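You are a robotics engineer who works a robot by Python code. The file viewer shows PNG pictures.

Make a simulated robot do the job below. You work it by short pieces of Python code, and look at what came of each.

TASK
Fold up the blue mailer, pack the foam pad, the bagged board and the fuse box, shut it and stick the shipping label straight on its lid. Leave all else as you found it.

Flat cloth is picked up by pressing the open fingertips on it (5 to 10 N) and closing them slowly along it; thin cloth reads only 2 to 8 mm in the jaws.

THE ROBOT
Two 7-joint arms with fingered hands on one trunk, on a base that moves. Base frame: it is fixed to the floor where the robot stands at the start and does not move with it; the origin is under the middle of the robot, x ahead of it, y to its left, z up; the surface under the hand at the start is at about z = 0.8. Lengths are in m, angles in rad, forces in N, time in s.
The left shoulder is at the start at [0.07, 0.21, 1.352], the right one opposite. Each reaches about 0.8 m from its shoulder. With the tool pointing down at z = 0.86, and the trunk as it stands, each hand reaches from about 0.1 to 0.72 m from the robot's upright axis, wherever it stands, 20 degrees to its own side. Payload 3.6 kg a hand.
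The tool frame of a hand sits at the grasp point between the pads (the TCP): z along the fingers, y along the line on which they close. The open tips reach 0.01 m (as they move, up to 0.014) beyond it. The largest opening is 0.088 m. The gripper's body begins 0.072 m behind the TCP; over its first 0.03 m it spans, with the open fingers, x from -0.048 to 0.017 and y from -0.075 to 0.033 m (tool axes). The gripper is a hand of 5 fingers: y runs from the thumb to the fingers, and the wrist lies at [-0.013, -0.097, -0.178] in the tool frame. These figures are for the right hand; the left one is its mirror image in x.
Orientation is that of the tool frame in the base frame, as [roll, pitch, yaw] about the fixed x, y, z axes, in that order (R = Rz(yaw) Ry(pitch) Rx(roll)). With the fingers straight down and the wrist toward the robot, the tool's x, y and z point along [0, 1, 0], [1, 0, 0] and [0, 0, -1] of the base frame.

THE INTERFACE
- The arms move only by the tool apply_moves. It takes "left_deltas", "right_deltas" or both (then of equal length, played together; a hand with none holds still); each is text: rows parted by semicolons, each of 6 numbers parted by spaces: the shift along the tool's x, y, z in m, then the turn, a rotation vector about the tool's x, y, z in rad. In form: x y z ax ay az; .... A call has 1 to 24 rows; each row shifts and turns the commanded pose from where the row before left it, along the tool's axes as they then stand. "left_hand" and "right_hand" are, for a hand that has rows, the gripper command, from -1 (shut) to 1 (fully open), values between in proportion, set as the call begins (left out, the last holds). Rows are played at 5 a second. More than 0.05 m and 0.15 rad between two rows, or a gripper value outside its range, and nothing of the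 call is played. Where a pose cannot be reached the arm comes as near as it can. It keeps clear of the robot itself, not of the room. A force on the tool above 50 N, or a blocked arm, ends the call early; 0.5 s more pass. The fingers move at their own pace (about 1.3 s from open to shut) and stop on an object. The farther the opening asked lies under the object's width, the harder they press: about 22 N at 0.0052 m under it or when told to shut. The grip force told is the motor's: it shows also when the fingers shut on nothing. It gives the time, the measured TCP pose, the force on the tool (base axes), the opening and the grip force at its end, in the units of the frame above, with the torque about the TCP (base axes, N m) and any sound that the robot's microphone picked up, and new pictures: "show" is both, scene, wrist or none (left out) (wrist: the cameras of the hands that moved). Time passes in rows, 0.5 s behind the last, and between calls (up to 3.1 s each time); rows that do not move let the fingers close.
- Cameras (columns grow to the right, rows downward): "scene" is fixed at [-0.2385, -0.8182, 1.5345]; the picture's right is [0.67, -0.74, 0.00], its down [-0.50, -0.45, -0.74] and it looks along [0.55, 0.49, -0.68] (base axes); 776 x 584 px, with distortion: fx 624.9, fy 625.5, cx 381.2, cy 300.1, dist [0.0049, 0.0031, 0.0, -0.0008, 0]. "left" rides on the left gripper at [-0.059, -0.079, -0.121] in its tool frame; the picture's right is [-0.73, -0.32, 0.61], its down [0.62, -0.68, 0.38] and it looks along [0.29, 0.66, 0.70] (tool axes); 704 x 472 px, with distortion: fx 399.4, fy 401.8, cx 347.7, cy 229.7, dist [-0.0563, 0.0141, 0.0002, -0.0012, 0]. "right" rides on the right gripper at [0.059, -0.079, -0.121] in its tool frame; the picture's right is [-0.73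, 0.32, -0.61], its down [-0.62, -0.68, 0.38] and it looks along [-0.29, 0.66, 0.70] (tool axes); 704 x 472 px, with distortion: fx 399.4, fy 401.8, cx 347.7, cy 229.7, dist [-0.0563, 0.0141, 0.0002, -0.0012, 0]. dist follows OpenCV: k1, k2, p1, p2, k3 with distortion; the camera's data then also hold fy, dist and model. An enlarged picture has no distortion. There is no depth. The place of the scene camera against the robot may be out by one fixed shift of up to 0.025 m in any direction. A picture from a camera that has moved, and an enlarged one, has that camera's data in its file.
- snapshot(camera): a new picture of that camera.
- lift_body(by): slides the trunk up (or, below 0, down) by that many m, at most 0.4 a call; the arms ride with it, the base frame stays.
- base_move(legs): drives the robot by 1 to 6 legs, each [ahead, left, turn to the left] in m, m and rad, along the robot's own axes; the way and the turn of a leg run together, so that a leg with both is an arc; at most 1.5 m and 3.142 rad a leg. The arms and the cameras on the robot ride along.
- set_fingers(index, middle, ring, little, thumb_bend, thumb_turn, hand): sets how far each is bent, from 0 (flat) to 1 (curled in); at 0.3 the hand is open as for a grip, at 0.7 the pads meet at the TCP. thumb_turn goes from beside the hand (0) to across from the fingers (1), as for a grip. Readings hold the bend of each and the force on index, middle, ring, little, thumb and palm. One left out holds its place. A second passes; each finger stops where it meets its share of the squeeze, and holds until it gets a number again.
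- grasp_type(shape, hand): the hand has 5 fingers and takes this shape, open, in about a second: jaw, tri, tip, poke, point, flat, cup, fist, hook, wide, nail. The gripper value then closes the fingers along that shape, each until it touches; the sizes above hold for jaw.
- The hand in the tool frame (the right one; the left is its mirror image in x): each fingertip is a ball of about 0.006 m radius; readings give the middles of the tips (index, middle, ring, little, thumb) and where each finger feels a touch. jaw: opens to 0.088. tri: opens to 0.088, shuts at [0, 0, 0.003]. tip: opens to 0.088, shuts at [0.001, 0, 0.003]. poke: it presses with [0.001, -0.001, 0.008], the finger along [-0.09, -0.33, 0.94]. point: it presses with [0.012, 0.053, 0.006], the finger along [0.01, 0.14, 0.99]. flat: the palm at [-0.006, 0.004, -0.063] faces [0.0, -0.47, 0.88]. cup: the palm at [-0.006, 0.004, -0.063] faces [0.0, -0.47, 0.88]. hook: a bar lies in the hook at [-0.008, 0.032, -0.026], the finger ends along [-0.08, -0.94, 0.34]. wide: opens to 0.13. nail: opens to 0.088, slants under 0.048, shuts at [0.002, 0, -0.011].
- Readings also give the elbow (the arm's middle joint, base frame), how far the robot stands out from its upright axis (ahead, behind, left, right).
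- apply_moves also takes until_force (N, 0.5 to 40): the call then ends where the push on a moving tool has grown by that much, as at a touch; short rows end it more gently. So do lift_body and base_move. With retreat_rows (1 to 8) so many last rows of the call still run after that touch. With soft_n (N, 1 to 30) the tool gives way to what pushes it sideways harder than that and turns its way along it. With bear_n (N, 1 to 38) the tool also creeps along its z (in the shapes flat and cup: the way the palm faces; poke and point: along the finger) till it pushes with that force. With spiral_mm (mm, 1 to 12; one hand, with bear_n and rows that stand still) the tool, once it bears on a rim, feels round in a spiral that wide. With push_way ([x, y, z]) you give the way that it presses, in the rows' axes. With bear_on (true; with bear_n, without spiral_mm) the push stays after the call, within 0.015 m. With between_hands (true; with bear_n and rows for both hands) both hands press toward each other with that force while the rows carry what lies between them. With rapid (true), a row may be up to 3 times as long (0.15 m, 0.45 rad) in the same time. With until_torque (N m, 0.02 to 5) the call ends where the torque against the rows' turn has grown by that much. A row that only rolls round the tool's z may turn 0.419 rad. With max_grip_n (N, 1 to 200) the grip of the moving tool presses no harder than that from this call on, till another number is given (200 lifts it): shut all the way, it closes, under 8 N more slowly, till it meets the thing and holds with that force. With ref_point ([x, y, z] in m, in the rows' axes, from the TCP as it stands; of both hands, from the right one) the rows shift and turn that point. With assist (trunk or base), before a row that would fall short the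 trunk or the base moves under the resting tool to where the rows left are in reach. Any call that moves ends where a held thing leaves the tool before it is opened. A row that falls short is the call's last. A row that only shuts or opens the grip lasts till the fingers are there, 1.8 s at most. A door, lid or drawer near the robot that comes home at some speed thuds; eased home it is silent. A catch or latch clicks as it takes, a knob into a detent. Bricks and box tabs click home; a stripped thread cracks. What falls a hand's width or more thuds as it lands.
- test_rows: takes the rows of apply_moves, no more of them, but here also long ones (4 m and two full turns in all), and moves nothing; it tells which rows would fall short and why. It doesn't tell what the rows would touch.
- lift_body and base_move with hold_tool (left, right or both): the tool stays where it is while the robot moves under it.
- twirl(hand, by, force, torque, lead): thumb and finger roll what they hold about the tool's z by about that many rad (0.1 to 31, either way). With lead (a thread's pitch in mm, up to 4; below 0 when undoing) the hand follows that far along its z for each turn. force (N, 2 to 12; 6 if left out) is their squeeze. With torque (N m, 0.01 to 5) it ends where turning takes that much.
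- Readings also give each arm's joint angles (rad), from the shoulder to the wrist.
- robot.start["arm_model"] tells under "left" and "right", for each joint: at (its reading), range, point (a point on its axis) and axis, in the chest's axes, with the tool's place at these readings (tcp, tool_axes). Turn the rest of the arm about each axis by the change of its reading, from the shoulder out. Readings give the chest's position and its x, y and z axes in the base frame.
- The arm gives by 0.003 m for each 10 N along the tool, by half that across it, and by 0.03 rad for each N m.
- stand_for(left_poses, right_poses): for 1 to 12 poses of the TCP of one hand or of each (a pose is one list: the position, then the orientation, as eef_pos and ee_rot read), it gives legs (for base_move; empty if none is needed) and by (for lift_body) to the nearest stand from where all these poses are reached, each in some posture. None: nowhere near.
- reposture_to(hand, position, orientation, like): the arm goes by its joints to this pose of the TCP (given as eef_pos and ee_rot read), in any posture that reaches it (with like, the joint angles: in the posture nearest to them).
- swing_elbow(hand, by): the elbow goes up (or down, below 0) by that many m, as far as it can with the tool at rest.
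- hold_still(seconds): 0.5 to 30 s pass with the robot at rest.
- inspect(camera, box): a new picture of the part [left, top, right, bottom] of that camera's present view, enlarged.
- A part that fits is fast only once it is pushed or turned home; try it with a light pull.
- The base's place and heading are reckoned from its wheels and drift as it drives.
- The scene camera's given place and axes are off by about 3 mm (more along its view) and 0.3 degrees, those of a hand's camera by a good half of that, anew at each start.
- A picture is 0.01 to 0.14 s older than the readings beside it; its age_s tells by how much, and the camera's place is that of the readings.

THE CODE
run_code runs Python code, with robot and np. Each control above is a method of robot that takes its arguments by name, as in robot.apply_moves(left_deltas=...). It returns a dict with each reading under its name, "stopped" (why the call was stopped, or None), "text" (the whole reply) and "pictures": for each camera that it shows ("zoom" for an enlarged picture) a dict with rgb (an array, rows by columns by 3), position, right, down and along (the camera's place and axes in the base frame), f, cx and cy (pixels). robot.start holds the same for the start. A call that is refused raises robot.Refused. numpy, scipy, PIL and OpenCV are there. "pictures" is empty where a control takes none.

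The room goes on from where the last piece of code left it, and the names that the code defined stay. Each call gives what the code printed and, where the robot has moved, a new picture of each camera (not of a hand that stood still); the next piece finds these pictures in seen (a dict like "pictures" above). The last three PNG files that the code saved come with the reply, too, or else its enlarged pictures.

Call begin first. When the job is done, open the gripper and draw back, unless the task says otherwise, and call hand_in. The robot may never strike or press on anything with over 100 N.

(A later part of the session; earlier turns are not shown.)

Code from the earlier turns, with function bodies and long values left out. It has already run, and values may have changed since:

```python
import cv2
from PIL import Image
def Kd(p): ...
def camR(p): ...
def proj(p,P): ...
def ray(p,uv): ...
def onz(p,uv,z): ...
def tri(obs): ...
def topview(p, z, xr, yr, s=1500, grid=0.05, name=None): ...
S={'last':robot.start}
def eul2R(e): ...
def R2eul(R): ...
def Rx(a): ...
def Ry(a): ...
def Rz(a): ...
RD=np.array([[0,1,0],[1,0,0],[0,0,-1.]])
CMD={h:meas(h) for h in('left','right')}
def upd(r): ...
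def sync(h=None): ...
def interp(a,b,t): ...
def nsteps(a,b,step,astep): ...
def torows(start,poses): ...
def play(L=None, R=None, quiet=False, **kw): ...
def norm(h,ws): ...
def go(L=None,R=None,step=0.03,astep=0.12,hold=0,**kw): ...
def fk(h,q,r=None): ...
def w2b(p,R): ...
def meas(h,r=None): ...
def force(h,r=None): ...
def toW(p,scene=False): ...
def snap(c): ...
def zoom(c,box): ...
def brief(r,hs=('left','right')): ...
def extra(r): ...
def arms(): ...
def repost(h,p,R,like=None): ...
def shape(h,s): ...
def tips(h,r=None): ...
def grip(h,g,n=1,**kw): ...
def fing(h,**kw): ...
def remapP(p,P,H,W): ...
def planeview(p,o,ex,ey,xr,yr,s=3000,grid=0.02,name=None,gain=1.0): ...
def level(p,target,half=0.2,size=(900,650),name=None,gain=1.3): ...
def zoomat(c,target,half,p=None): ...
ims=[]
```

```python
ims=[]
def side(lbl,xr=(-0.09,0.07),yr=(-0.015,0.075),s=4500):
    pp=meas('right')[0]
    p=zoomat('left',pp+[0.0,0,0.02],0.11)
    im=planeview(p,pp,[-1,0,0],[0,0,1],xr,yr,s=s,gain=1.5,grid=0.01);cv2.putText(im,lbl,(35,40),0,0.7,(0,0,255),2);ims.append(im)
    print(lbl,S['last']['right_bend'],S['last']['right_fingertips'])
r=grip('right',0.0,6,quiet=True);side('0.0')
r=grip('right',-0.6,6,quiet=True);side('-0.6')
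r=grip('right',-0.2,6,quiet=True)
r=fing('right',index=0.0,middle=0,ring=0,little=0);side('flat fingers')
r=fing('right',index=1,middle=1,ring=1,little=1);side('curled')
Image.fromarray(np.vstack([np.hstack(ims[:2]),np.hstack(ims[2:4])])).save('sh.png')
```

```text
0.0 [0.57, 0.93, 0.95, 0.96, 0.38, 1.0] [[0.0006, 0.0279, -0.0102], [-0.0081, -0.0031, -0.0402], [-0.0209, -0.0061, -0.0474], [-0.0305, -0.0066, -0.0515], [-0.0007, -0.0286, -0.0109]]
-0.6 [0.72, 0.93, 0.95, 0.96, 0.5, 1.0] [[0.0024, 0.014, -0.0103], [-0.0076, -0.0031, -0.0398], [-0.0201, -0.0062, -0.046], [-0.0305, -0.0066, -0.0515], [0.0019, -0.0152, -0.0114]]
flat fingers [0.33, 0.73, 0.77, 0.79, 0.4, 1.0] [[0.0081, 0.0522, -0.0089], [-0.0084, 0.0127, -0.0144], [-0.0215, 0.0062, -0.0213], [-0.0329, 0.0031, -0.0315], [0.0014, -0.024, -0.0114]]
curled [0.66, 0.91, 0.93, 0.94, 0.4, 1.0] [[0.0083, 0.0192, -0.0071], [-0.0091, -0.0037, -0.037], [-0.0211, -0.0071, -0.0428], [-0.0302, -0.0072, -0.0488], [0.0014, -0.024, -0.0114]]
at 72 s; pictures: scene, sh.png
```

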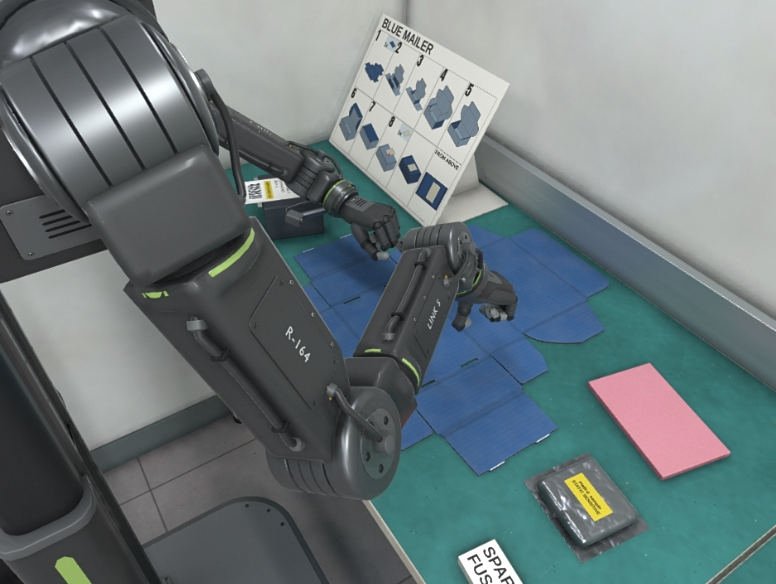

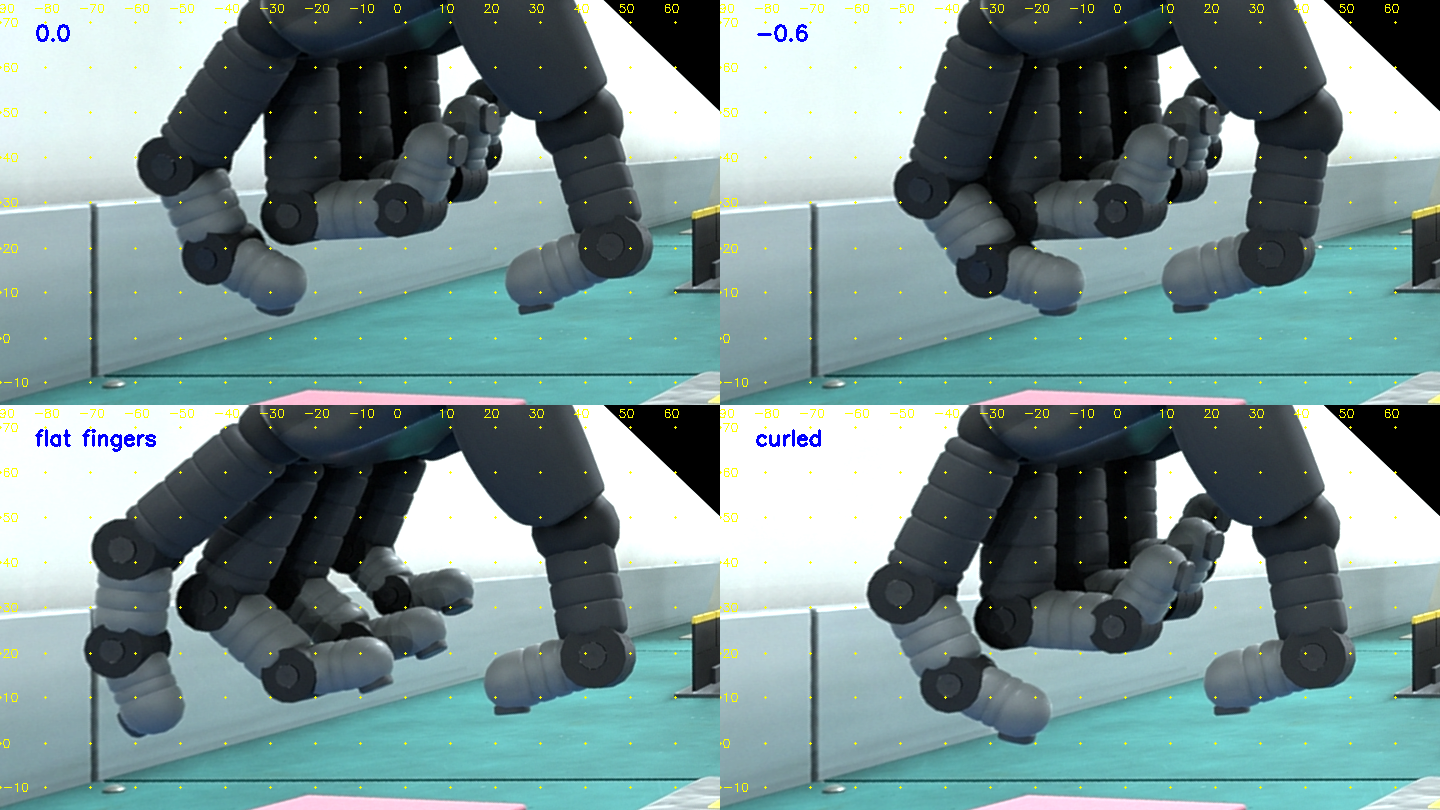

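```python
def hold(t=0.5):
    r=upd(robot.hold_still(seconds=t));extra(r);return r
def T(yaw=0,pitch=0,roll=0):
    # yaw left +, pitch: fingers up +, roll about the level forward axis
    return Rz(yaw)@Rx(roll)@Ry(-pitch)@RD
def at(tip,pt,R):
    return (np.array(pt,float)-R@np.array(tip,float),R)
r=fing('right',index=0.0,middle=0,ring=0,little=0);r=hold(2.5);print(r['right_fingertips'],r['right_bend'])
r=go(L=([0.02,0.10,0.10],T(-70,10)),R=([-0.13,-0.05,0.09],T(0,8)))
shape('left','jaw');grip('left',1,2,quiet=True)
r=go(L=([0.02,0.10,0.022],T(-70,0)))
r=go(L=([0.02,0.10,0.004],None),step=0.002,until_force=4);print(tips('left'))
TH=np.array(S['last']['right_fingertips'][4])
r=go(R=at(TH,[-0.172,-0.045,0.02],T(0,8)));print(tips('right'))
r=go(R=at(TH,[-0.172,-0.045,0.002],T(0,8)),step=0.002,until_force=3);print(tips('right'));arms()
r=hold();brief(r)
```

```text
[[0.0104, 0.0808, -0.0208], [-0.0092, 0.0734, -0.0073], [-0.0258, 0.0679, -0.0106], [-0.0408, 0.0521, -0.0228], [0.0014, -0.024, -0.0114]] [0.01, 0.13, 0.15, 0.24, 0.4, 1.0]
L p [0.0216 0.0992 0.1002] err [ 1.6 -0.8  0.2] 0.3deg F [-0.6 -0.6 -0.1] w 0.0 ff [0.0, 0.0, 0.1, 0.1, 0.0, 0.1]
R p [-0.1331 -0.0541  0.0898] err [-3.1 -4.1 -0.2] 0.3deg F [ 0.2  0.1 -0.3] w 0.0904 ff [0.0, 0.0, 0.0, 0.0, 0.1, 0.0]
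L p [0.0209 0.0983 0.023 ] err [ 0.9 -1.7  1. ] 0.2deg F [-0.8 -0.   0.4] w 0.0826 ff [0.1, 0.0, 0.0, 0.1, 0.0, 0.0]
  >> stopped in row 8 (left hand): the force on the tool changed by as much as was asked; the commanded pose now lies on the row's line, as far along as the tool got
STOPPED stopped in row 8 (left hand): the force on the tool changed by as much as was asked; the commanded pose now lies on the row's line, as far along as the tool got
L p [0.0217 0.099  0.0128] err [ 1.7 -1.   8.8] 0.4deg F [-0.4  0.8  0.6] w 0.0825 ff [0.0, 1.0, 0.1, 0.0, 0.1, 0.1]
[[0.0334 0.0516 0.011 ]
 [0.0477 0.0543 0.0097]
 [0.06   0.0599 0.0133]
 [0.0719 0.0665 0.029 ]
 [0.0049 0.147  0.0113]]
R p [-0.1486 -0.0499  0.0122] err [-1.9 -3.5  0.1] 0.2deg F [0.4 0.6 1.1] w 0.0904 ff [0.1, 0.0, 0.0, 0.0, 0.1, 0.0]
[[-0.0715 -0.0396  0.0442]
 [-0.0624 -0.0593  0.0405]
 [-0.071  -0.077   0.0437]
 [-0.0898 -0.0948  0.0513]
 [-0.1739 -0.0485  0.0201]]
  >> stopped in row 9 (right hand): the force on the tool changed by as much as was asked; the commanded pose now lies on the row's line, as far along as the tool got
STOPPED stopped in row 9 (right hand): the force on the tool changed by as much as was asked; the commanded pose now lies on the row's line, as far along as the tool got
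R p [-0.1504 -0.0493 -0.0016] err [-3.8 -2.9  4.3] 0.1deg F [ 0.2 -0.1  1.3] w 0.0903 ff [0.0, 0.1, 0.0, 0.0, 1.1, 0.0]
[[-0.0733 -0.039   0.0303]
 [-0.0642 -0.0587  0.0266]
 [-0.0728 -0.0764  0.0297]
 [-0.0916 -0.0942  0.0374]
 [-0.1758 -0.0479  0.0064]]
left q [1.155, 0.482, -2.234, 1.293, -0.517, 0.096, 1.721] elbowW [-0.1095  0.3339  0.4283]
right q [-0.309, 0.316, -0.871, 1.751, -0.817, -0.932, 1.276] elbowW [-0.4379 -0.2816  0.2622]
chestW [-0.432   0.003   0.5525] base [-0.1088, -0.2637, -0.278]
L p [0.0216 0.0997 0.0135] err [-0.1  0.7  0.7] 0.2deg F [ 0.6 -0.8  1.6] w 0.0825 ff [0.0, 0.6, 0.1, 0.0, 0.1, 0.0]
R p [-0.1506 -0.0493 -0.0017] err [-0.2 -0.1 -0.1] 0.0deg F [-0.5 -0.4  1.2] w 0.0904 ff [0.0, 0.0, 0.0, 0.1, 1.2, 0.0]
at 87 s; pictures: scene, right, left
```

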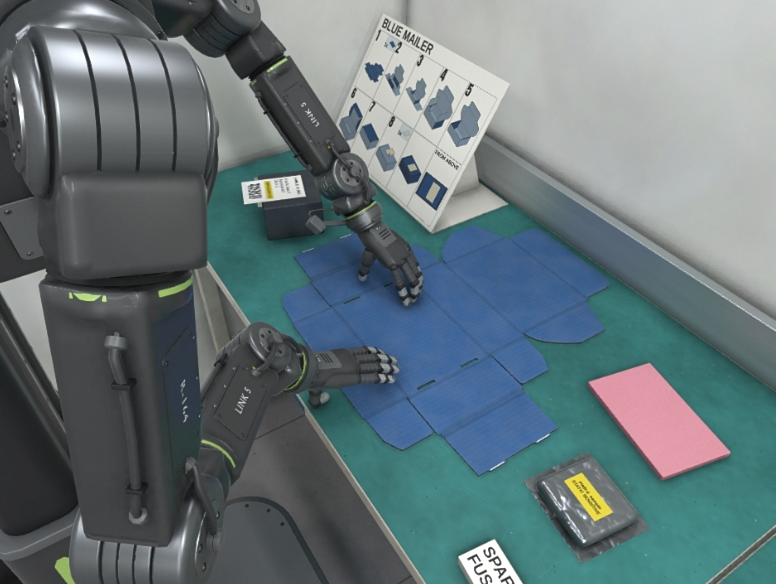

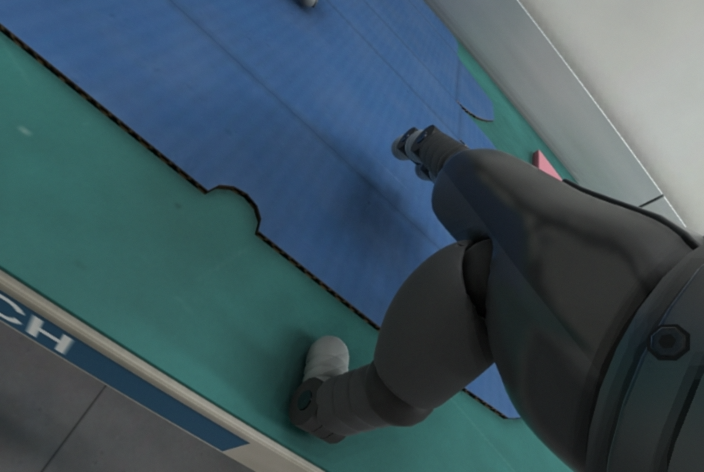

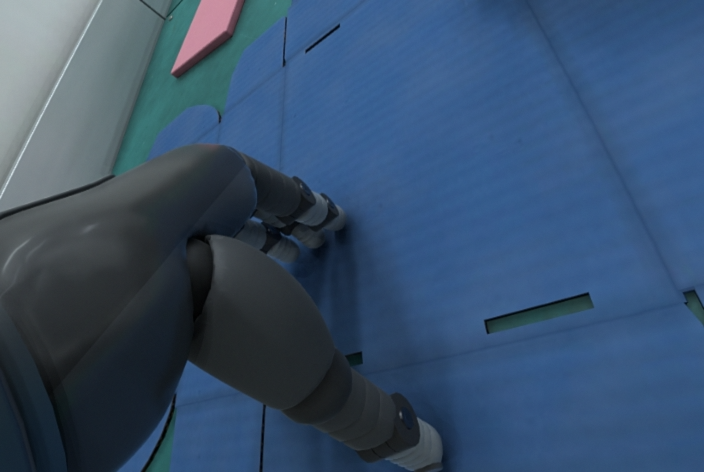

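```python
def free(h):
    r=S['last'];return max(r[h+'_finger forces'])<0.35 and np.linalg.norm(r[h+'_wrist_force'])<2.2
def rs(*hs):
    for h in (hs or ('left','right')):
        if free(h): sync(h)
def rel(h,d,R=None): return (CMD[h][0]+np.array(d,float),CMD[h][1] if R is None else R)
sync()
r=go(L=rel('left',[0,0,-0.004]),step=0.002,hold=2);print(tips('left')[:,2])
r=go(R=rel('right',[0.016,0,0]),step=0.004);print(tips('right')[4])
for i in range(5):
    r=go(R=rel('right',[0.002,0,0]),step=0.002);print(tips('right')[4])
    if r['stopped'] or abs(force('right')[0])>5:break
p=zoomat('right',tips('right')[4],0.04)
```

```text
L p [0.0223 0.0981 0.011 ] err [ 0.6 -1.6  1.5] 0.5deg F [0.1 1.1 6.3] w 0.0824 ff [0.0, 4.7, 0.0, 0.1, 0.4, 0.1]
[0.0096 0.0088 0.012  0.0278 0.009 ]
R p [-0.1337 -0.0495 -0.0015] err [ 0.9 -0.2  0.2] 0.2deg F [-0.2  1.5  1.1] w 0.0907 ff [0.0, 0.0, 0.0, 0.0, 1.5, 0.1]
[-0.1595 -0.0486  0.0069]
R p [-0.1312 -0.0507 -0.0022] err [ 1.4 -1.4 -0.5] 0.0deg F [-0.5  0.9  1.4] w 0.0907 ff [0.0, 0.0, 0.0, 0.1, 1.5, 0.0]
[-0.157  -0.0498  0.0062]
R p [-0.1285 -0.05   -0.0014] err [ 2.1 -0.6  0.3] 0.0deg F [-0.2 -0.3  1. ] w 0.0907 ff [0.0, 0.0, 0.0, 0.0, 1.2, 0.0]
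[-0.1543 -0.0491  0.007 ]
R p [-0.1282 -0.0497 -0.0007] err [ 0.4 -0.3  1. ] 0.0deg F [-0.2  0.   1.1] w 0.0907 ff [0.1, 0.0, 0.1, 0.1, 1.0, 0.0]
[-0.1538 -0.0494  0.0078]
R p [-0.1262 -0.0488 -0.0013] err [0.4 0.6 0.4] 0.0deg F [-1.   0.3  1.5] w 0.0911 ff [0.1, 0.0, 0.0, 0.1, 2.2, 0.0]
[-0.1531 -0.0481  0.0076]
R p [-0.1235 -0.0496 -0.0012] err [ 1.1 -0.3  0.5] 0.0deg F [-3.  -0.2  1.3] w 0.0927 ff [0.0, 0.0, 0.0, 0.0, 3.1, 0.1]
[-0.1511 -0.0482  0.007 ]
at 93 s; pictures: scene, right, 126_zoom.png
```

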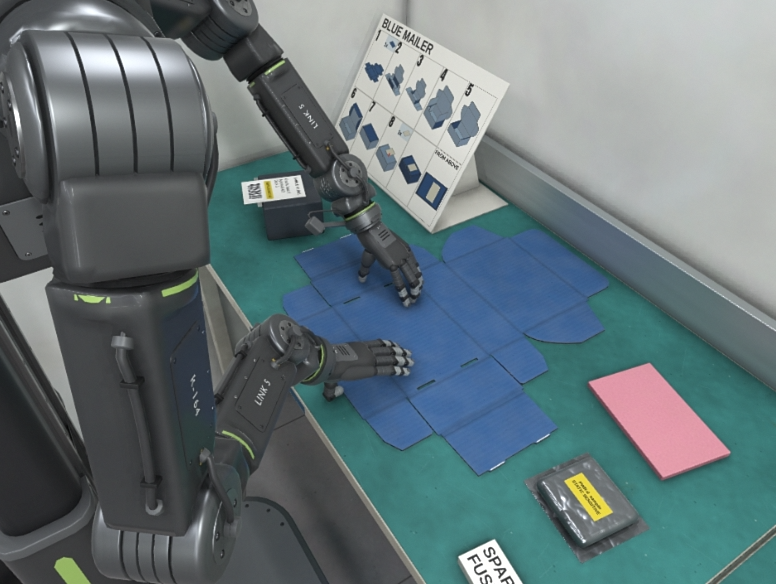

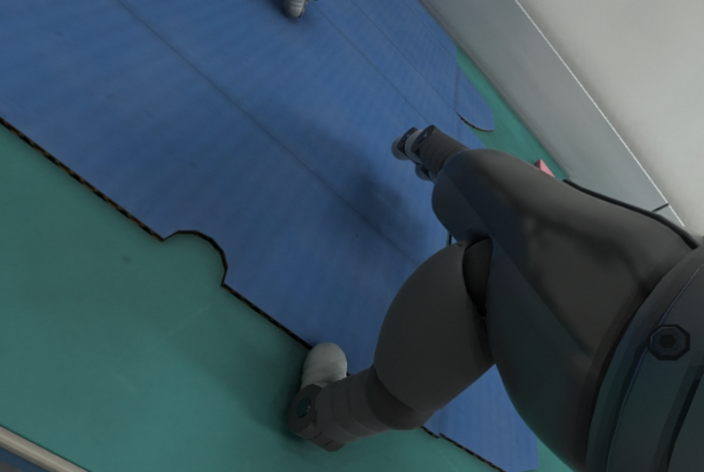

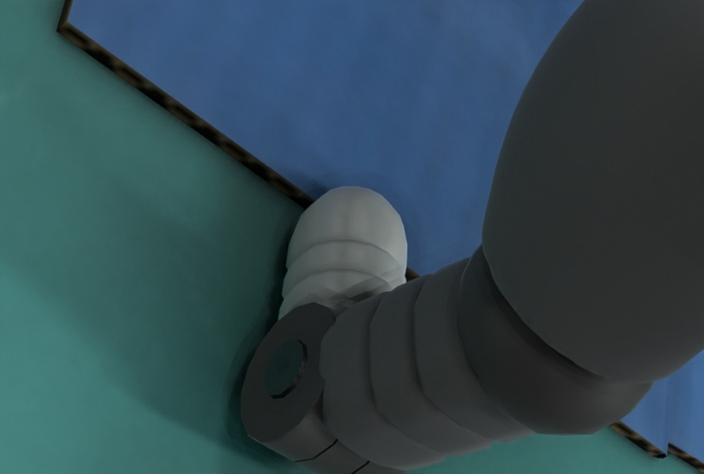

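```python
r=go(R=[rel('right',[0.001,0,0.002]),rel('right',[0.002,0,0.008]),rel('right',[0.004,0,0.016])],step=0.002);print(tips('right')[4])
p=zoomat('right',tips('right')[4],0.07)
```

```text
R p [-0.1182 -0.0489  0.0159] err [2.4 0.5 1.6] 0.1deg F [ 0.2 -0.7  0.1] w 0.0908 ff [0.0, 0.0, 0.1, 0.1, 0.0, 0.0]
[-0.1453 -0.0474  0.024 ]
at 95 s; pictures: scene, right, 130_zoom.png
```

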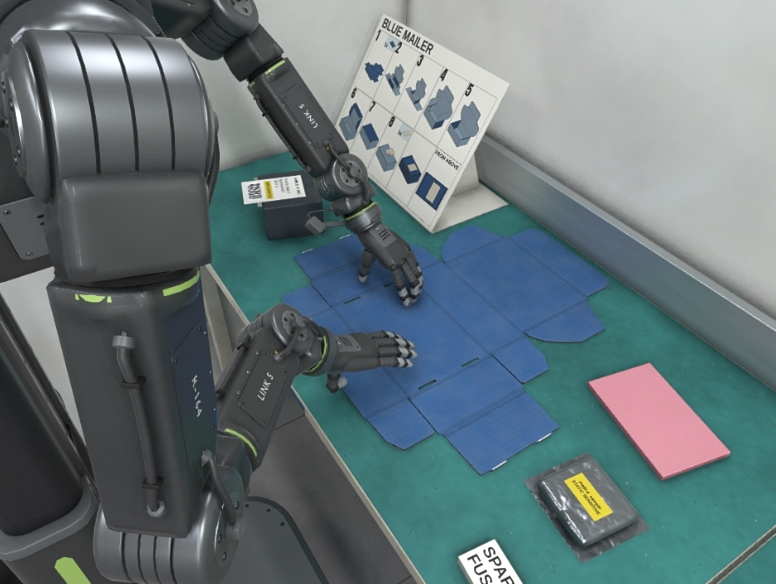

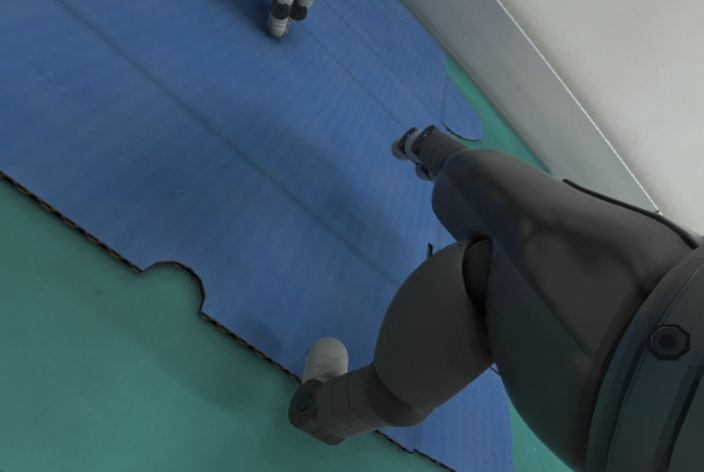

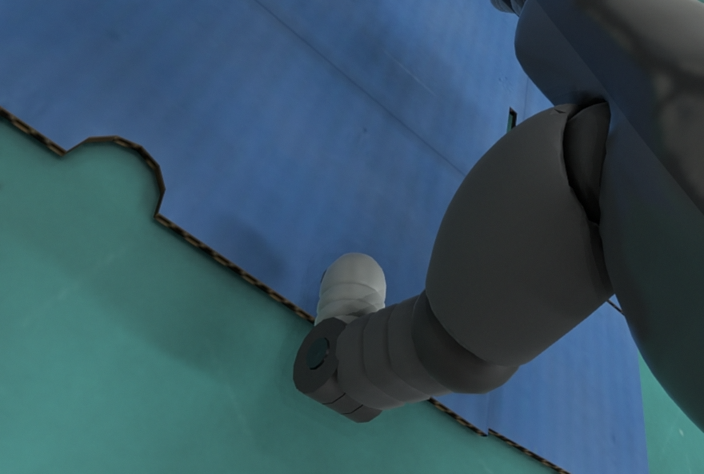

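```python
p=snap('right')
topview(p,0.003,(-0.21,0.0),(-0.12,0.15),s=3500,grid=0.02,name='top.png')
print(proj(p,tips('right')))
print(S['last']['text'])
```

```text
[[405.0241 140.1843]
 [428.5    163.3267]
 [455.4529 192.2179]
 [491.5729 230.7227]
 [327.095  354.5858]]
time_s: 95.3
left_eef_pos: [0.3508, -0.291, 0.8113]
left_ee_rot: [3.124, -0.005, 0.084]
left_wrist_force: [1.7, 0.1, 7.2]
left_wrist_torque: [-0.36, -0.07, 0.07]
left_grip_width: 0.0825
left_gripper_force: 0.1
left_shape: jaw
left_bend: [0.3, 0.3, 0.31, 0.31, 0.34, 0.97]
left_finger forces: [0.0, 6.9, 0.0, 0.0, 0.1, 0.0]
left_fingertips: [[-0.0054, 0.0485, 0.0021], [0.0092, 0.0507, 0.0037], [0.0224, 0.0499, -0.0002], [0.0359, 0.0479, -0.0159], [0.0008, -0.0508, 0.0012]]
left_touch: [-, [0.008, 0.0522, 0.0098], -, -, -]
left_joint angles: [1.136, 0.489, -2.21, 1.286, -0.522, 0.099, 1.705]
left_elbow: [0.2812, -0.0252, 1.2191]
right_eef_pos: [0.176, -0.3955, 0.8159]
right_ee_rot: [3.0, -0.002, 1.3]
right_wrist_force: [0.0, -0.7, 0.1]
right_wrist_torque: [-0.01, 0.0, -0.01]
right_grip_width: 0.0908
right_gripper_force: 0.1
right_shape: fingers
right_bend: [0.0, 0.0, 0.0, 0.0, 0.39, 1.0]
right_finger forces: [0.0, 0.0, 0.1, 0.1, 0.0, 0.0]
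right_fingertips: [[0.0104, 0.0808, -0.0208], [-0.0093, 0.0893, -0.0159], [-0.027, 0.0812, -0.0203], [-0.0448, 0.0637, -0.0305], [0.0015, -0.0257, -0.0118]]
right_joint angles: [-0.251, 0.309, -0.845, 1.782, -0.719, -0.958, 1.183]
right_elbow: [-0.1789, -0.5363, 1.0625]
right joints allow a turn about the tool's z of: [0.873, -1.92]
trunk travel left (down, up): [-0.889, 0.051]
robot x, y, heading: [-0.1088, -0.2637, -0.278]
stands out: [0.514, 0.267, 0.413, 0.353]
chest position: [-0.1141, -0.2606, 1.3537]
chest axes: [[0.9632, -0.2689, -0.0011], [0.2689, 0.9632, -0.0003], [0.0012, 0.0, 1.0]]
stops so far: 1
at 95 s; pictures: top.png
```

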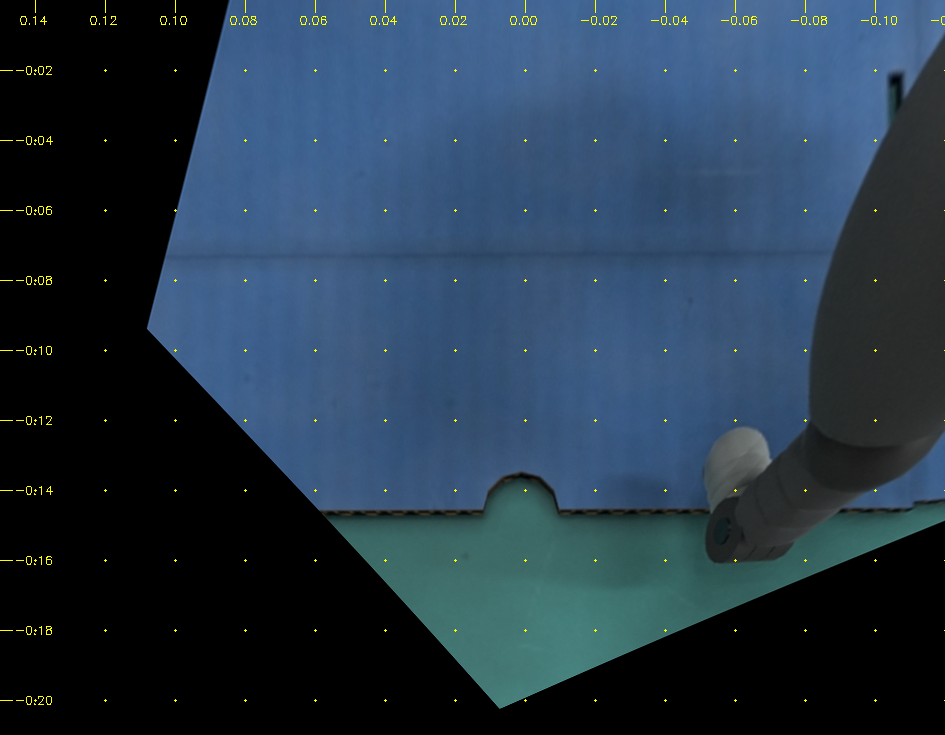

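```python
def touch(h):
    for l in S['last']['text'].split('\n'):
        if l.startswith(h+'_touch'): return l
    return None
r=go(L=rel('left',[0,0,-0.0015],T(-70,1.0)),step=0.002,hold=2);print(tips('left')[:,2])
rs('right')
r=go(R=rel('right',[-0.025,0,0.005]),quiet=True)
shape('right','nail');r=grip('right',-0.1,8)
TH=np.array(S['last']['right_fingertips'][4]);rs('right')
r=go(R=at(TH,[-0.160,-0.045,0.012],T(0,7)));print(tips('right')[[0,4]])
r=go(R=rel('right',[0,0,-0.008]),step=0.002,until_force=3)
r=go(R=rel('right',[0,0,-0.001]),step=0.002);print(tips('right')[[0,4]],touch('right'))
for i in range(8):
    r=go(R=rel('right',[0.002,0,0]),step=0.002);print(tips('right')[4],S['last']['right_fingertips'][4],touch('right'))
    if r['stopped'] or S['last']['right_finger forces'][4]>6.5:break
p=zoomat('right',tips('right')[4],0.04)
```

```text
L p [0.0223 0.0992 0.0105] err [ 0.7 -0.5  2.5] 0.8deg F [ 0.1 -0.2  8.2] w 0.0824 ff [0.0, 5.7, 0.0, 0.0, 2.6, 0.1]
[0.0097 0.0096 0.0123 0.028  0.0079]
R p [-0.1438 -0.0511  0.0198] err [-0.4 -2.7 -0.9] 0.0deg F [0.  1.  0.8] w 0.0403 ff [0.1, 0.0, 0.0, 0.1, 0.1, 0.0]
R p [-0.1343 -0.0456  0.0043] err [-1.1  1.  -0. ] 0.2deg F [-0.9  0.4 -0.1] w 0.0403 ff [0.0, 0.0, 0.0, 0.0, 0.0, 0.1]
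[[-0.1098 -0.0443  0.0173]
 [-0.1611 -0.0441  0.0119]]
  >> stopped in row 4 (right hand): the force on the tool changed by as much as was asked; the commanded pose now lies on the row's line, as far along as the tool got
STOPPED stopped in row 4 (right hand): the force on the tool changed by as much as was asked; the commanded pose now lies on the row's line, as far along as the tool got
R p [-0.1328 -0.045  -0.0017] err [0.4 1.6 2. ] 0.2deg F [0.3 0.1 1. ] w 0.0403 ff [0.0, 0.0, 0.1, 0.0, 0.8, 0.0]
R p [-0.1318 -0.0456 -0.0002] err [ 1.  -0.6  2.5] 0.1deg F [1.5 0.3 4.6] w 0.0401 ff [0.0, 0.0, 0.0, 0.1, 4.4, 0.0]
[[-0.1073 -0.0443  0.0128]
 [-0.1594 -0.0449  0.0073]] right_touch: [-, -, -, -, [-0.0014, -0.0277, -0.0054]]
R p [-0.1323 -0.0442 -0.0015] err [-1.5  0.9  1.2] 0.3deg F [-1.8 -0.4  4. ] w 0.0405 ff [0.0, 0.1, 0.0, 0.1, 4.2, 0.0]
[-0.1609 -0.0429  0.0071] [0.0014, -0.0273, -0.012] right_touch: [-, -, -, -, [-0.0015, -0.028, -0.0053]]
R p [-0.13   -0.0446 -0.0014] err [-1.2  0.5  1.3] 0.3deg F [-1.8  0.4  3.9] w 0.0401 ff [0.1, 0.0, 0.1, 0.0, 4.0, 0.0]
[-0.1571 -0.0435  0.0083] [0.0012, -0.0257, -0.0129] right_touch: [-, -, -, -, [-0.0013, -0.0291, -0.005]]
R p [-0.1273 -0.0445 -0.0014] err [-0.5  0.5  1.3] 0.3deg F [-1.8 -0.3  3.6] w 0.0398 ff [0.1, 0.0, 0.0, 0.0, 3.4, 0.1]
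[-0.1557 -0.0426  0.0064] [0.002, -0.0272, -0.0112] right_touch: [-, -, -, -, [0.0002, -0.0262, -0.0048]]
R p [-0.1246 -0.0459 -0.0019] err [ 0.2 -0.8  0.8] 0.3deg F [-1.4 -0.7  3.4] w 0.0398 ff [0.1, 0.0, 0.1, 0.1, 3.4, 0.1]
[-0.1529 -0.0439  0.0059] [0.002, -0.0272, -0.0112] right_touch: [-, -, -, -, [-0.0016, -0.029, -0.0051]]
R p [-0.1231 -0.0444 -0.0018] err [-0.3  0.6  0.9] 0.3deg F [-1.9  0.2  3.5] w 0.0398 ff [0.0, 0.0, 0.0, 0.0, 4.3, 0.0]
[-0.152  -0.0424  0.0066] [0.0021, -0.0277, -0.0118] right_touch: [-, -, -, -, [-0.0005, -0.0283, -0.0061]]
R p [-0.1233 -0.0453 -0.002 ] err [-2.5 -0.3  0.7] 0.3deg F [-2.9  0.1  4.1] w 0.04 ff [0.0, 0.0, 0.0, 0.0, 5.2, 0.1]
[-0.1519 -0.0448  0.0067] [0.0006, -0.0274, -0.0121] right_touch: [-, -, -, -, [-0.0006, -0.027, -0.0059]]
R p [-0.1199 -0.0455 -0.0016] err [-1.1 -0.5  1.1] 0.4deg F [-4.1 -1.9  4.5] w 0.04 ff [0.1, 0.0, 0.1, 0.1, 6.3, 0.1]
[-0.1485 -0.0449  0.0072] [0.0006, -0.0274, -0.0121] right_touch: [-, -, -, -, [-0.0011, -0.0268, -0.0049]]
R p [-0.1175 -0.0448 -0.002 ] err [-0.7  0.2  0.7] 0.4deg F [-3.9 -1.3  4.9] w 0.0397 ff [0.1, 0.0, 0.0, 0.0, 6.3, 0.0]
[-0.1461 -0.043   0.007 ] [0.0019, -0.0273, -0.0123] right_touch: [-, -, -, -, [0.0001, -0.0254, -0.0057]]
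at 114 s; pictures: scene, right, left, 149_zoom.png
```

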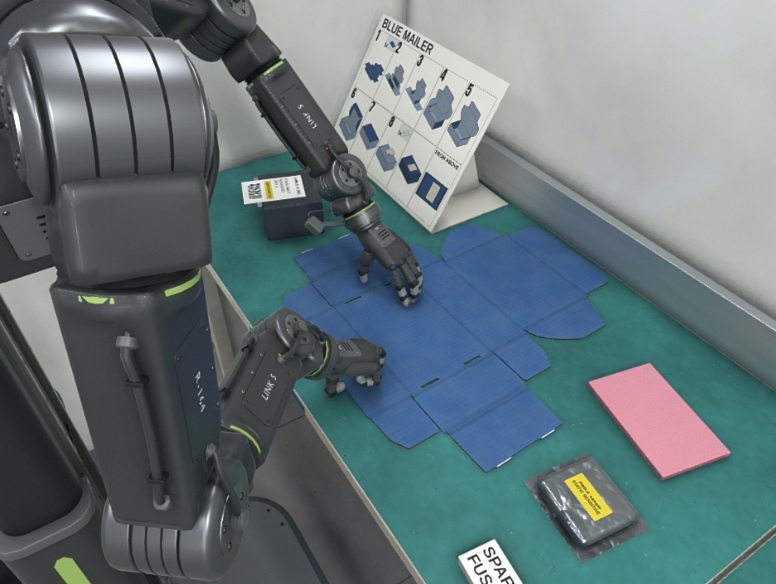

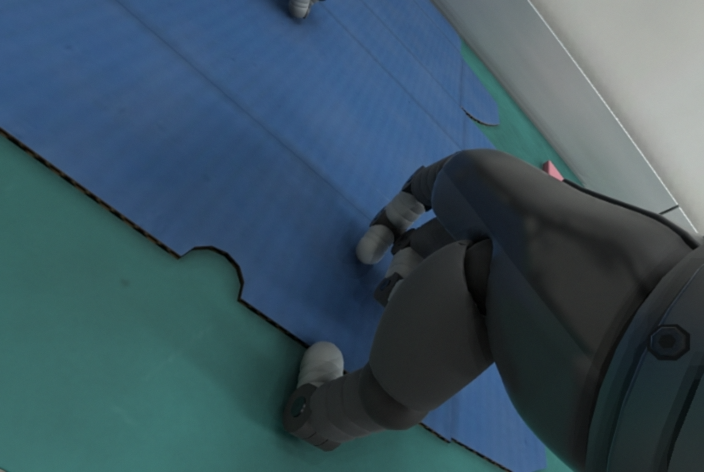

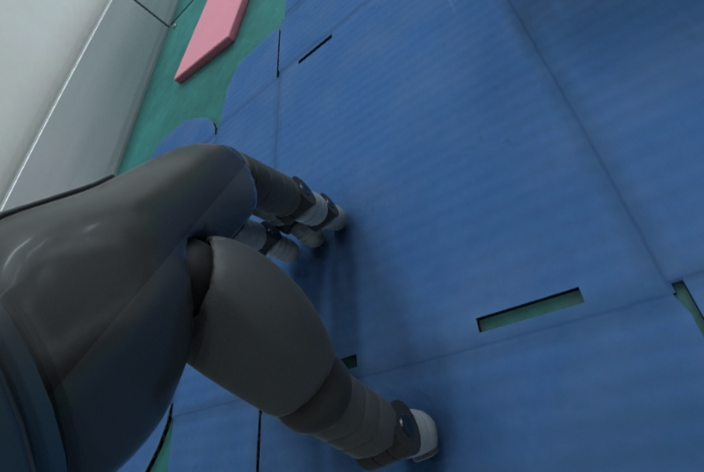

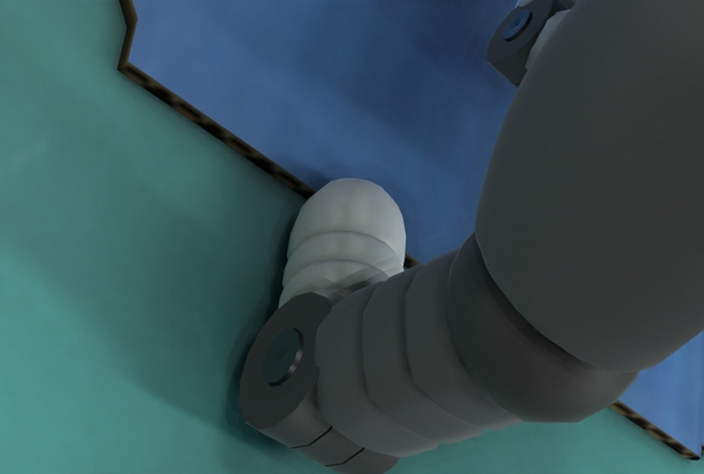

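```python
print(S['last']['left_fingertips'],S['last']['left_bend'],S['last']['left_finger forces'])
r=go(R=rel('right',[-0.03,0,0.003]),step=0.01,quiet=True)
r=go(R=rel('right',[0,0,0.04]),quiet=True)
shape('right','jaw');r=grip('right',1,6)
TH=np.array(S['last']['right_fingertips'][4]);rs('right');print(TH)
r=go(R=at(TH,[-0.185,-0.03,0.014],T(0,20)));print(tips('right')[[0,4]])
r=go(R=rel('right',[0,0,-0.010]),step=0.002,until_force=3)
r=go(R=rel('right',[0,0,-0.001]),step=0.002);print(tips('right')[[0,4]],touch('right'))
for i in range(5):
    r=go(R=rel('right',[0.003,0,0]),step=0.003,hold=3);print(tips('right')[4],S['last']['right_fingertips'][4],touch('right'))
```

```text
[[-0.0054, 0.0485, 0.0021], [0.0091, 0.0496, 0.0027], [0.0224, 0.0499, -0.0002], [0.0359, 0.0479, -0.0159], [0.0004, -0.0467, 0.0021]] [0.3, 0.3, 0.31, 0.31, 0.38, 0.97] [0.0, 0.0, 0.0, 0.0, 2.8, 0.0]
R p [-0.1454 -0.0457  0.0402] err [ 1.4 -0.7 -0.1] 0.3deg F [ 0.  -0.5  0. ] w 0.0868 ff [0.0, 0.0, 0.0, 0.1, 0.1, 0.0]
[-0.0002 -0.05    0.001 ]
R p [-0.1399 -0.0306  0.0324] err [-1.6 -0.8  0.4] 0.1deg F [ 0.1 -0.2  0.2] w 0.0868 ff [0.1, 0.0, 0.1, 0.1, 0.1, 0.1]
[[-0.0935 -0.0257  0.0456]
 [-0.1866 -0.0308  0.0144]]
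  >> stopped in row 5 (right hand): the force on the tool changed by as much as was asked; the commanded pose now lies on the row's line, as far along as the tool got
STOPPED stopped in row 5 (right hand): the force on the tool changed by as much as was asked; the commanded pose now lies on the row's line, as far along as the tool got
R p [-0.139  -0.0313  0.0243] err [-0.6 -1.5  2.3] 0.2deg F [-0.1  1.1  1.4] w 0.0868 ff [0.0, 0.0, 0.0, 0.1, 1.0, 0.0]
R p [-0.1401 -0.0294  0.0245] err [-1.1  1.9  1.2] 0.1deg F [-0.9  0.4  3.6] w 0.0868 ff [0.0, 0.1, 0.1, 0.0, 3.2, 0.1]
[[-0.0937 -0.0246  0.0377]
 [-0.1876 -0.0288  0.0059]] right_touch: [-, -, -, -, [0.0022, -0.0566, 0.0046]]
R p [-0.1355 -0.0304  0.0241] err [0.5 0.9 0.8] 0.0deg F [-0.5 -0.7  1. ] w 0.0855 ff [0.0, 0.1, 0.0, 0.1, 1.3, 0.0]
[-0.1832 -0.0299  0.0052] [0.0004, -0.0513, 0.0016] right_touch: [-, -, -, -, [0.002, -0.0551, 0.0057]]
R p [-0.134  -0.0287  0.0254] err [-1.   2.6  2.1] 0.0deg F [-1.4 -0.6  1.7] w 0.0871 ff [0.0, 0.0, 0.0, 0.1, 2.0, 0.0]
[-0.1801 -0.0287  0.0073] [-0.0001, -0.0495, 0.0014] right_touch: [-, -, -, -, [0.0032, -0.0558, 0.0061]]
R p [-0.1301 -0.0306  0.0252] err [-0.1  0.7  1.9] 0.0deg F [ 0.7 -0.1  0.4] w 0.0826 ff [0.0, 0.0, 0.0, 0.0, 1.4, 0.0]
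[-0.1761 -0.0306  0.0071] [-0.0001, -0.0495, 0.0014] right_touch: [-, -, -, -, [0.0015, -0.0563, 0.0054]]
R p [-0.1278 -0.03    0.0254] err [-0.8  1.3  2.1] 0.2deg F [-1.6 -0.9  2.2] w 0.0799 ff [0.0, 0.0, 0.0, 0.0, 2.4, 0.1]
[-0.1727 -0.0288  0.0076] [0.001, -0.0482, 0.0017] right_touch: [-, -, -, -, [0.0037, -0.0533, 0.0067]]
R p [-0.1238 -0.0298  0.0245] err [0.1 1.5 1.2] 0.1deg F [-1.3  0.6  2. ] w 0.0785 ff [0.1, 0.0, 0.0, 0.0, 1.6, 0.0]
[-0.1673 -0.029   0.0071] [0.0007, -0.0468, 0.0017] right_touch: [-, -, -, -, [0.0039, -0.0528, 0.0069]]
at 132 s; pictures: scene, right
```

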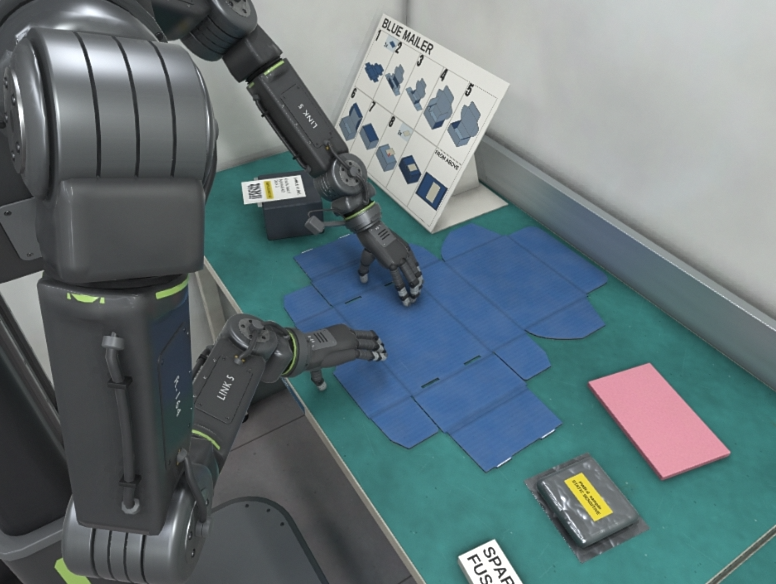

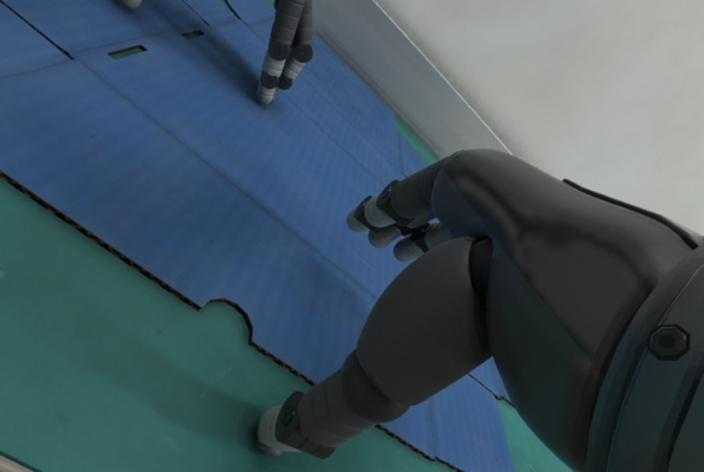

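```python
r=hold();brief(r)
r=go(L=rel('left',[0,0,0.04]),R=rel('right',[0,0,0.012]));rs()
shape('left','poke');hold(1.0)
LI=np.array(S['last']['left_fingertips'][0]);print(LI)
r=go(L=at(LI,[0.04,-0.02,0.02],T(-70,12)));rs()
r=go(L=rel('left',[0,0,-0.016]),step=0.002,until_force=4)
r=go(L=rel('left',[0,0,-0.003]),step=0.002,hold=2);print(tips('left')[0])
shape('right','jaw');grip('right',1,3);TH=np.array(S['last']['right_fingertips'][4]);print(TH)
p=snap('right')
topview(p,0.003,(-0.21,0.06),(-0.12,0.15),s=3000,grid=0.02,name='top.png');
```

```text
L p [0.0224 0.0992 0.012 ] err [ 0.8 -0.5  4. ] 0.4deg F [-0.2  0.3  1.1] w 0.078 ff [0.0, 0.0, 0.1, 0.0, 1.0, 0.0]
R p [-0.1237 -0.0298  0.0243] err [0.2 1.5 1. ] 0.0deg F [-0.3  1.1  1.5] w 0.0773 ff [0.0, 0.1, 0.1, 0.0, 0.9, 0.0]
L p [0.0217 0.0999 0.0515] err [0.  0.2 3.5] 0.6deg F [-0.7  0.2  0.1] w 0.0809 ff [0.0, 0.1, 0.0, 0.0, 0.0, 0.0]
R p [-0.1248 -0.0295  0.0348] err [-0.9  1.7 -0.5] 0.1deg F [-1.  -0.7 -0.5] w 0.0819 ff [0.0, 0.1, 0.0, 0.0, 0.1, 0.1]
[-0.0019 -0.001   0.0022]
L p [ 0.0416 -0.0215  0.0214] err [-0.3 -1.6 -1. ] 0.2deg F [-0.1  0.2 -0.1] w 0.0 ff [0.1, 0.1, 0.0, 0.1, 0.0, 0.0]
  >> stopped in row 8 (left hand): the force on the tool changed by as much as was asked; the commanded pose now lies on the row's line, as far along as the tool got
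STOPPED stopped in row 8 (left hand): the force on the tool changed by as much as was asked; the commanded pose now lies on the row's line, as far along as the tool got
L p [ 0.0428 -0.021   0.011 ] err [1.1 0.4 5.6] 0.0deg F [ 0.  -1.2 -0.1] w 0.0 ff [0.2, 0.0, 0.0, 0.0, 0.0, 0.0]
L p [ 0.0429 -0.0213  0.0111] err [ 0.1 -0.3  3.1] 0.2deg F [-1.6  1.1  7.2] w 0.0 ff [7.4, 0.1, 0.0, 0.1, 0.0, 0.0]
[ 0.0409 -0.0215  0.0087]
R p [-0.1252 -0.028   0.035 ] err [-0.5  1.5  0. ] 0.1deg F [ 0.2 -0.8 -0.2] w 0.0871 ff [0.0, 0.0, 0.0, 0.1, 0.0, 0.1]
[ 0.0002 -0.0502  0.0012]
at 146 s; pictures: scene, right, left, top.png
```

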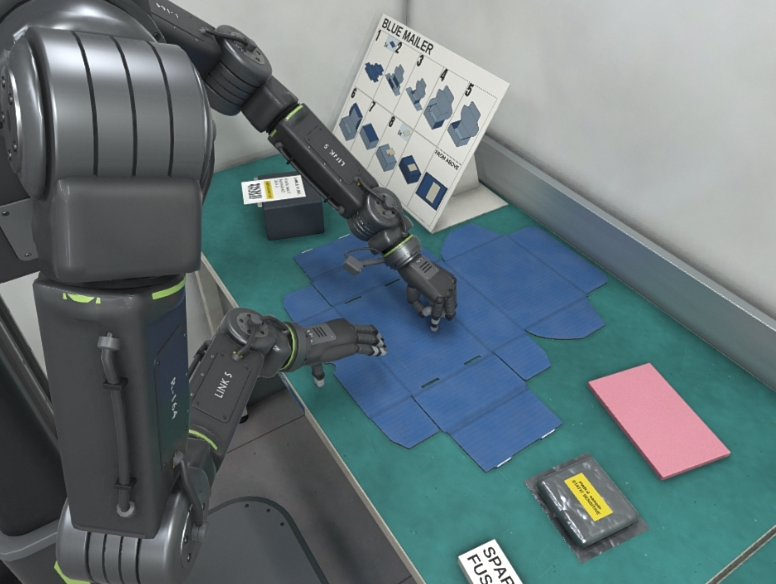

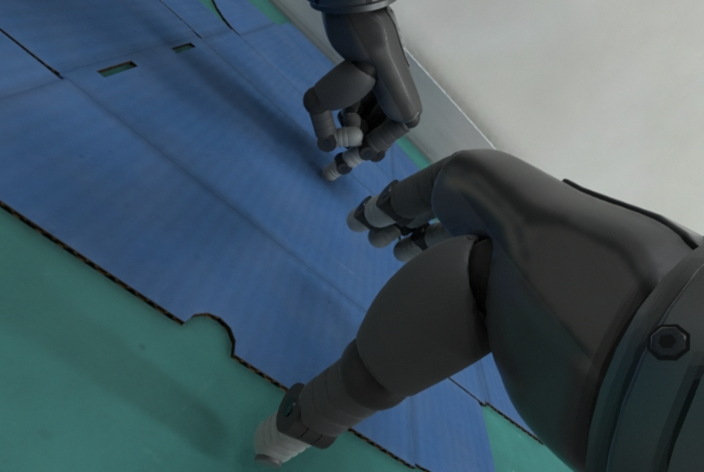

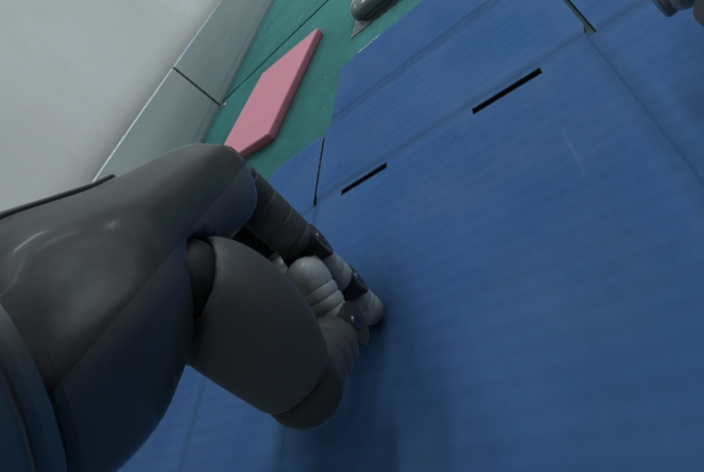

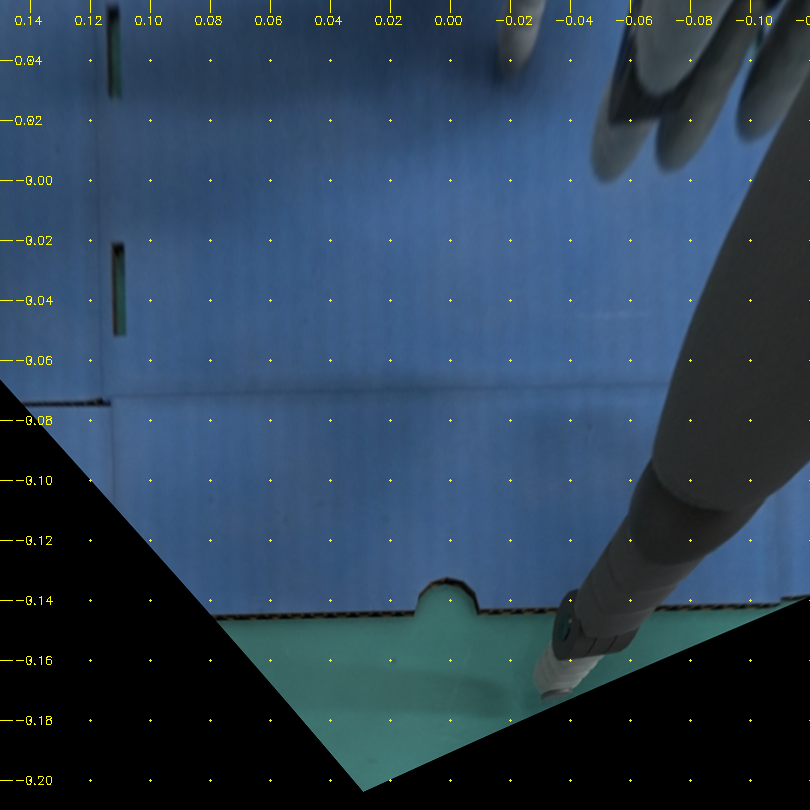

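```python
def bear(h,N,d=(0,0,-1),n=6,on=True):
    w=CMD[h][1].T@np.array(d,float)
    r=play(**{('L' if h=='left' else 'R'):[CMD[h]]*n},bear_n=N,bear_on=on,push_way=[float(x) for x in w])
    return r
r=bear('left',12)
rs('right')
r=go(R=at(TH,[-0.156,-0.024,0.0115],T(0,6)));rs('right');print(tips('right')[[0,4]])
r=go(R=rel('right',[0,0,-0.008]),step=0.001,until_force=1.5)
r=go(R=rel('right',[0,0,0.0005]),step=0.001);print(tips('right')[[0,4]],touch('right'))
for i in range(8):
    r=go(R=rel('right',[0.002,0,0]),step=0.002,hold=2);print(tips('right')[4],S['last']['right_fingertips'][4],touch('right'),S['last']['left_finger forces'][0])
    if r['stopped'] or S['last']['right_finger forces'][4]>4:break
```

```text
L p [ 0.0422 -0.0194  0.0099] err [-0.6  1.6  1.9] 0.2deg F [-3.1  3.8 12.1] w 0.0 ff [12.7, 0.0, 0.1, 0.1, 0.0, 0.0]
R p [-0.1052 -0.0251  0.0197] err [ 1.  -0.9  1.8] 0.3deg F [ 0.3 -0.2  0. ] w 0.0871 ff [0.0, 0.1, 0.0, 0.0, 0.0, 0.0]
[[-0.057  -0.0201  0.0214]
 [-0.155  -0.0251  0.0132]]
  >> stopped in row 8 (right hand): the force on the tool changed by as much as was asked; the commanded pose now lies on the row's line, as far along as the tool got
STOPPED stopped in row 8 (right hand): the force on the tool changed by as much as was asked; the commanded pose now lies on the row's line, as far along as the tool got
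R p [-0.1064 -0.0266  0.011 ] err [-1.2 -1.5 -0.7] 0.2deg F [-0.2  0.1 -0.1] w 0.0813 ff [0.1, 0.1, 0.0, 0.1, 0.8, 0.1]
R p [-0.1048 -0.0255  0.0128] err [1.6 1.1 1.3] 0.1deg F [ 0.2 -1.1  0.8] w 0.0809 ff [0.0, 0.0, 0.0, 0.0, 0.1, 0.0]
[[-0.0566 -0.0205  0.0144]
 [-0.1546 -0.0255  0.0064]] None
R p [-0.1046 -0.0259  0.0129] err [-0.2  0.7  1.4] 0.2deg F [-0.  -0.2  0.1] w 0.0816 ff [0.0, 0.0, 0.0, 0.1, 0.0, 0.0]
[-0.1552 -0.0259  0.0071] [0.0002, -0.0509, 0.0004] None 12.1
R p [-0.1008 -0.0258  0.0135] err [1.6 0.8 2. ] 0.2deg F [-0.5 -1.1  0. ] w 0.0816 ff [0.1, 0.0, 0.0, 0.0, 0.2, 0.1]
[-0.1514 -0.0257  0.0077] [0.0002, -0.0509, 0.0004] None 12.2
R p [-0.0998 -0.0256  0.013 ] err [0.6 1.  1.5] 0.2deg F [ 0.2 -0.1 -0.3] w 0.0816 ff [0.1, 0.1, 0.0, 0.0, 0.1, 0.1]
[-0.1504 -0.0256  0.0072] [0.0002, -0.0509, 0.0004] None 12.2
R p [-0.0971 -0.0255  0.0126] err [1.2 1.1 1.1] 0.2deg F [-0.   0.5  0.4] w 0.0816 ff [0.1, 0.0, 0.0, 0.1, 0.0, 0.1]
[-0.1477 -0.0255  0.0068] [0.0002, -0.0509, 0.0004] None 12.3
R p [-0.0949 -0.0263  0.0133] err [1.4 0.3 1.8] 0.1deg F [-0.8  1.7  1.2] w 0.0851 ff [0.1, 0.0, 0.0, 0.1, 0.8, 0.0]
[-0.1455 -0.0262  0.0075] [0.0002, -0.0509, 0.0004] right_touch: [-, -, -, -, [-0.0005, -0.0468, 0.0046]] 12.0
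R p [-0.0927 -0.0259  0.0136] err [1.6 0.7 2.1] 0.1deg F [-2.1 -1.4  0.6] w 0.0851 ff [0.1, 0.0, 0.1, 0.0, 1.5, 0.0]
[-0.145  -0.0263  0.0074] [-0.0002, -0.0526, 0.0008] right_touch: [-, -, -, -, [0.0008, -0.0493, 0.0054]] 12.0
R p [-0.0917 -0.0276  0.0135] err [ 0.7 -1.   2. ] 0.2deg F [-1.7 -0.1  3.5] w 0.0858 ff [0.0, 0.0, 0.0, 0.0, 3.6, 0.0]
[-0.1439 -0.0279  0.0074] [-0.0002, -0.0526, 0.0008] right_touch: [-, -, -, -, [0.0001, -0.0502, 0.0047]] 11.6
R p [-0.0899 -0.025   0.0153] err [0.5 1.6 3.8] 0.2deg F [-2.5  0.8  3.1] w 0.0819 ff [0.0, 0.0, 0.0, 0.0, 3.4, 0.0]
[-0.1387 -0.0253  0.0096] [-0.0001, -0.0491, 0.0008] right_touch: [-, -, -, -, [-0.0003, -0.0497, 0.0057]] 11.6
at 160 s; pictures: scene, right
```

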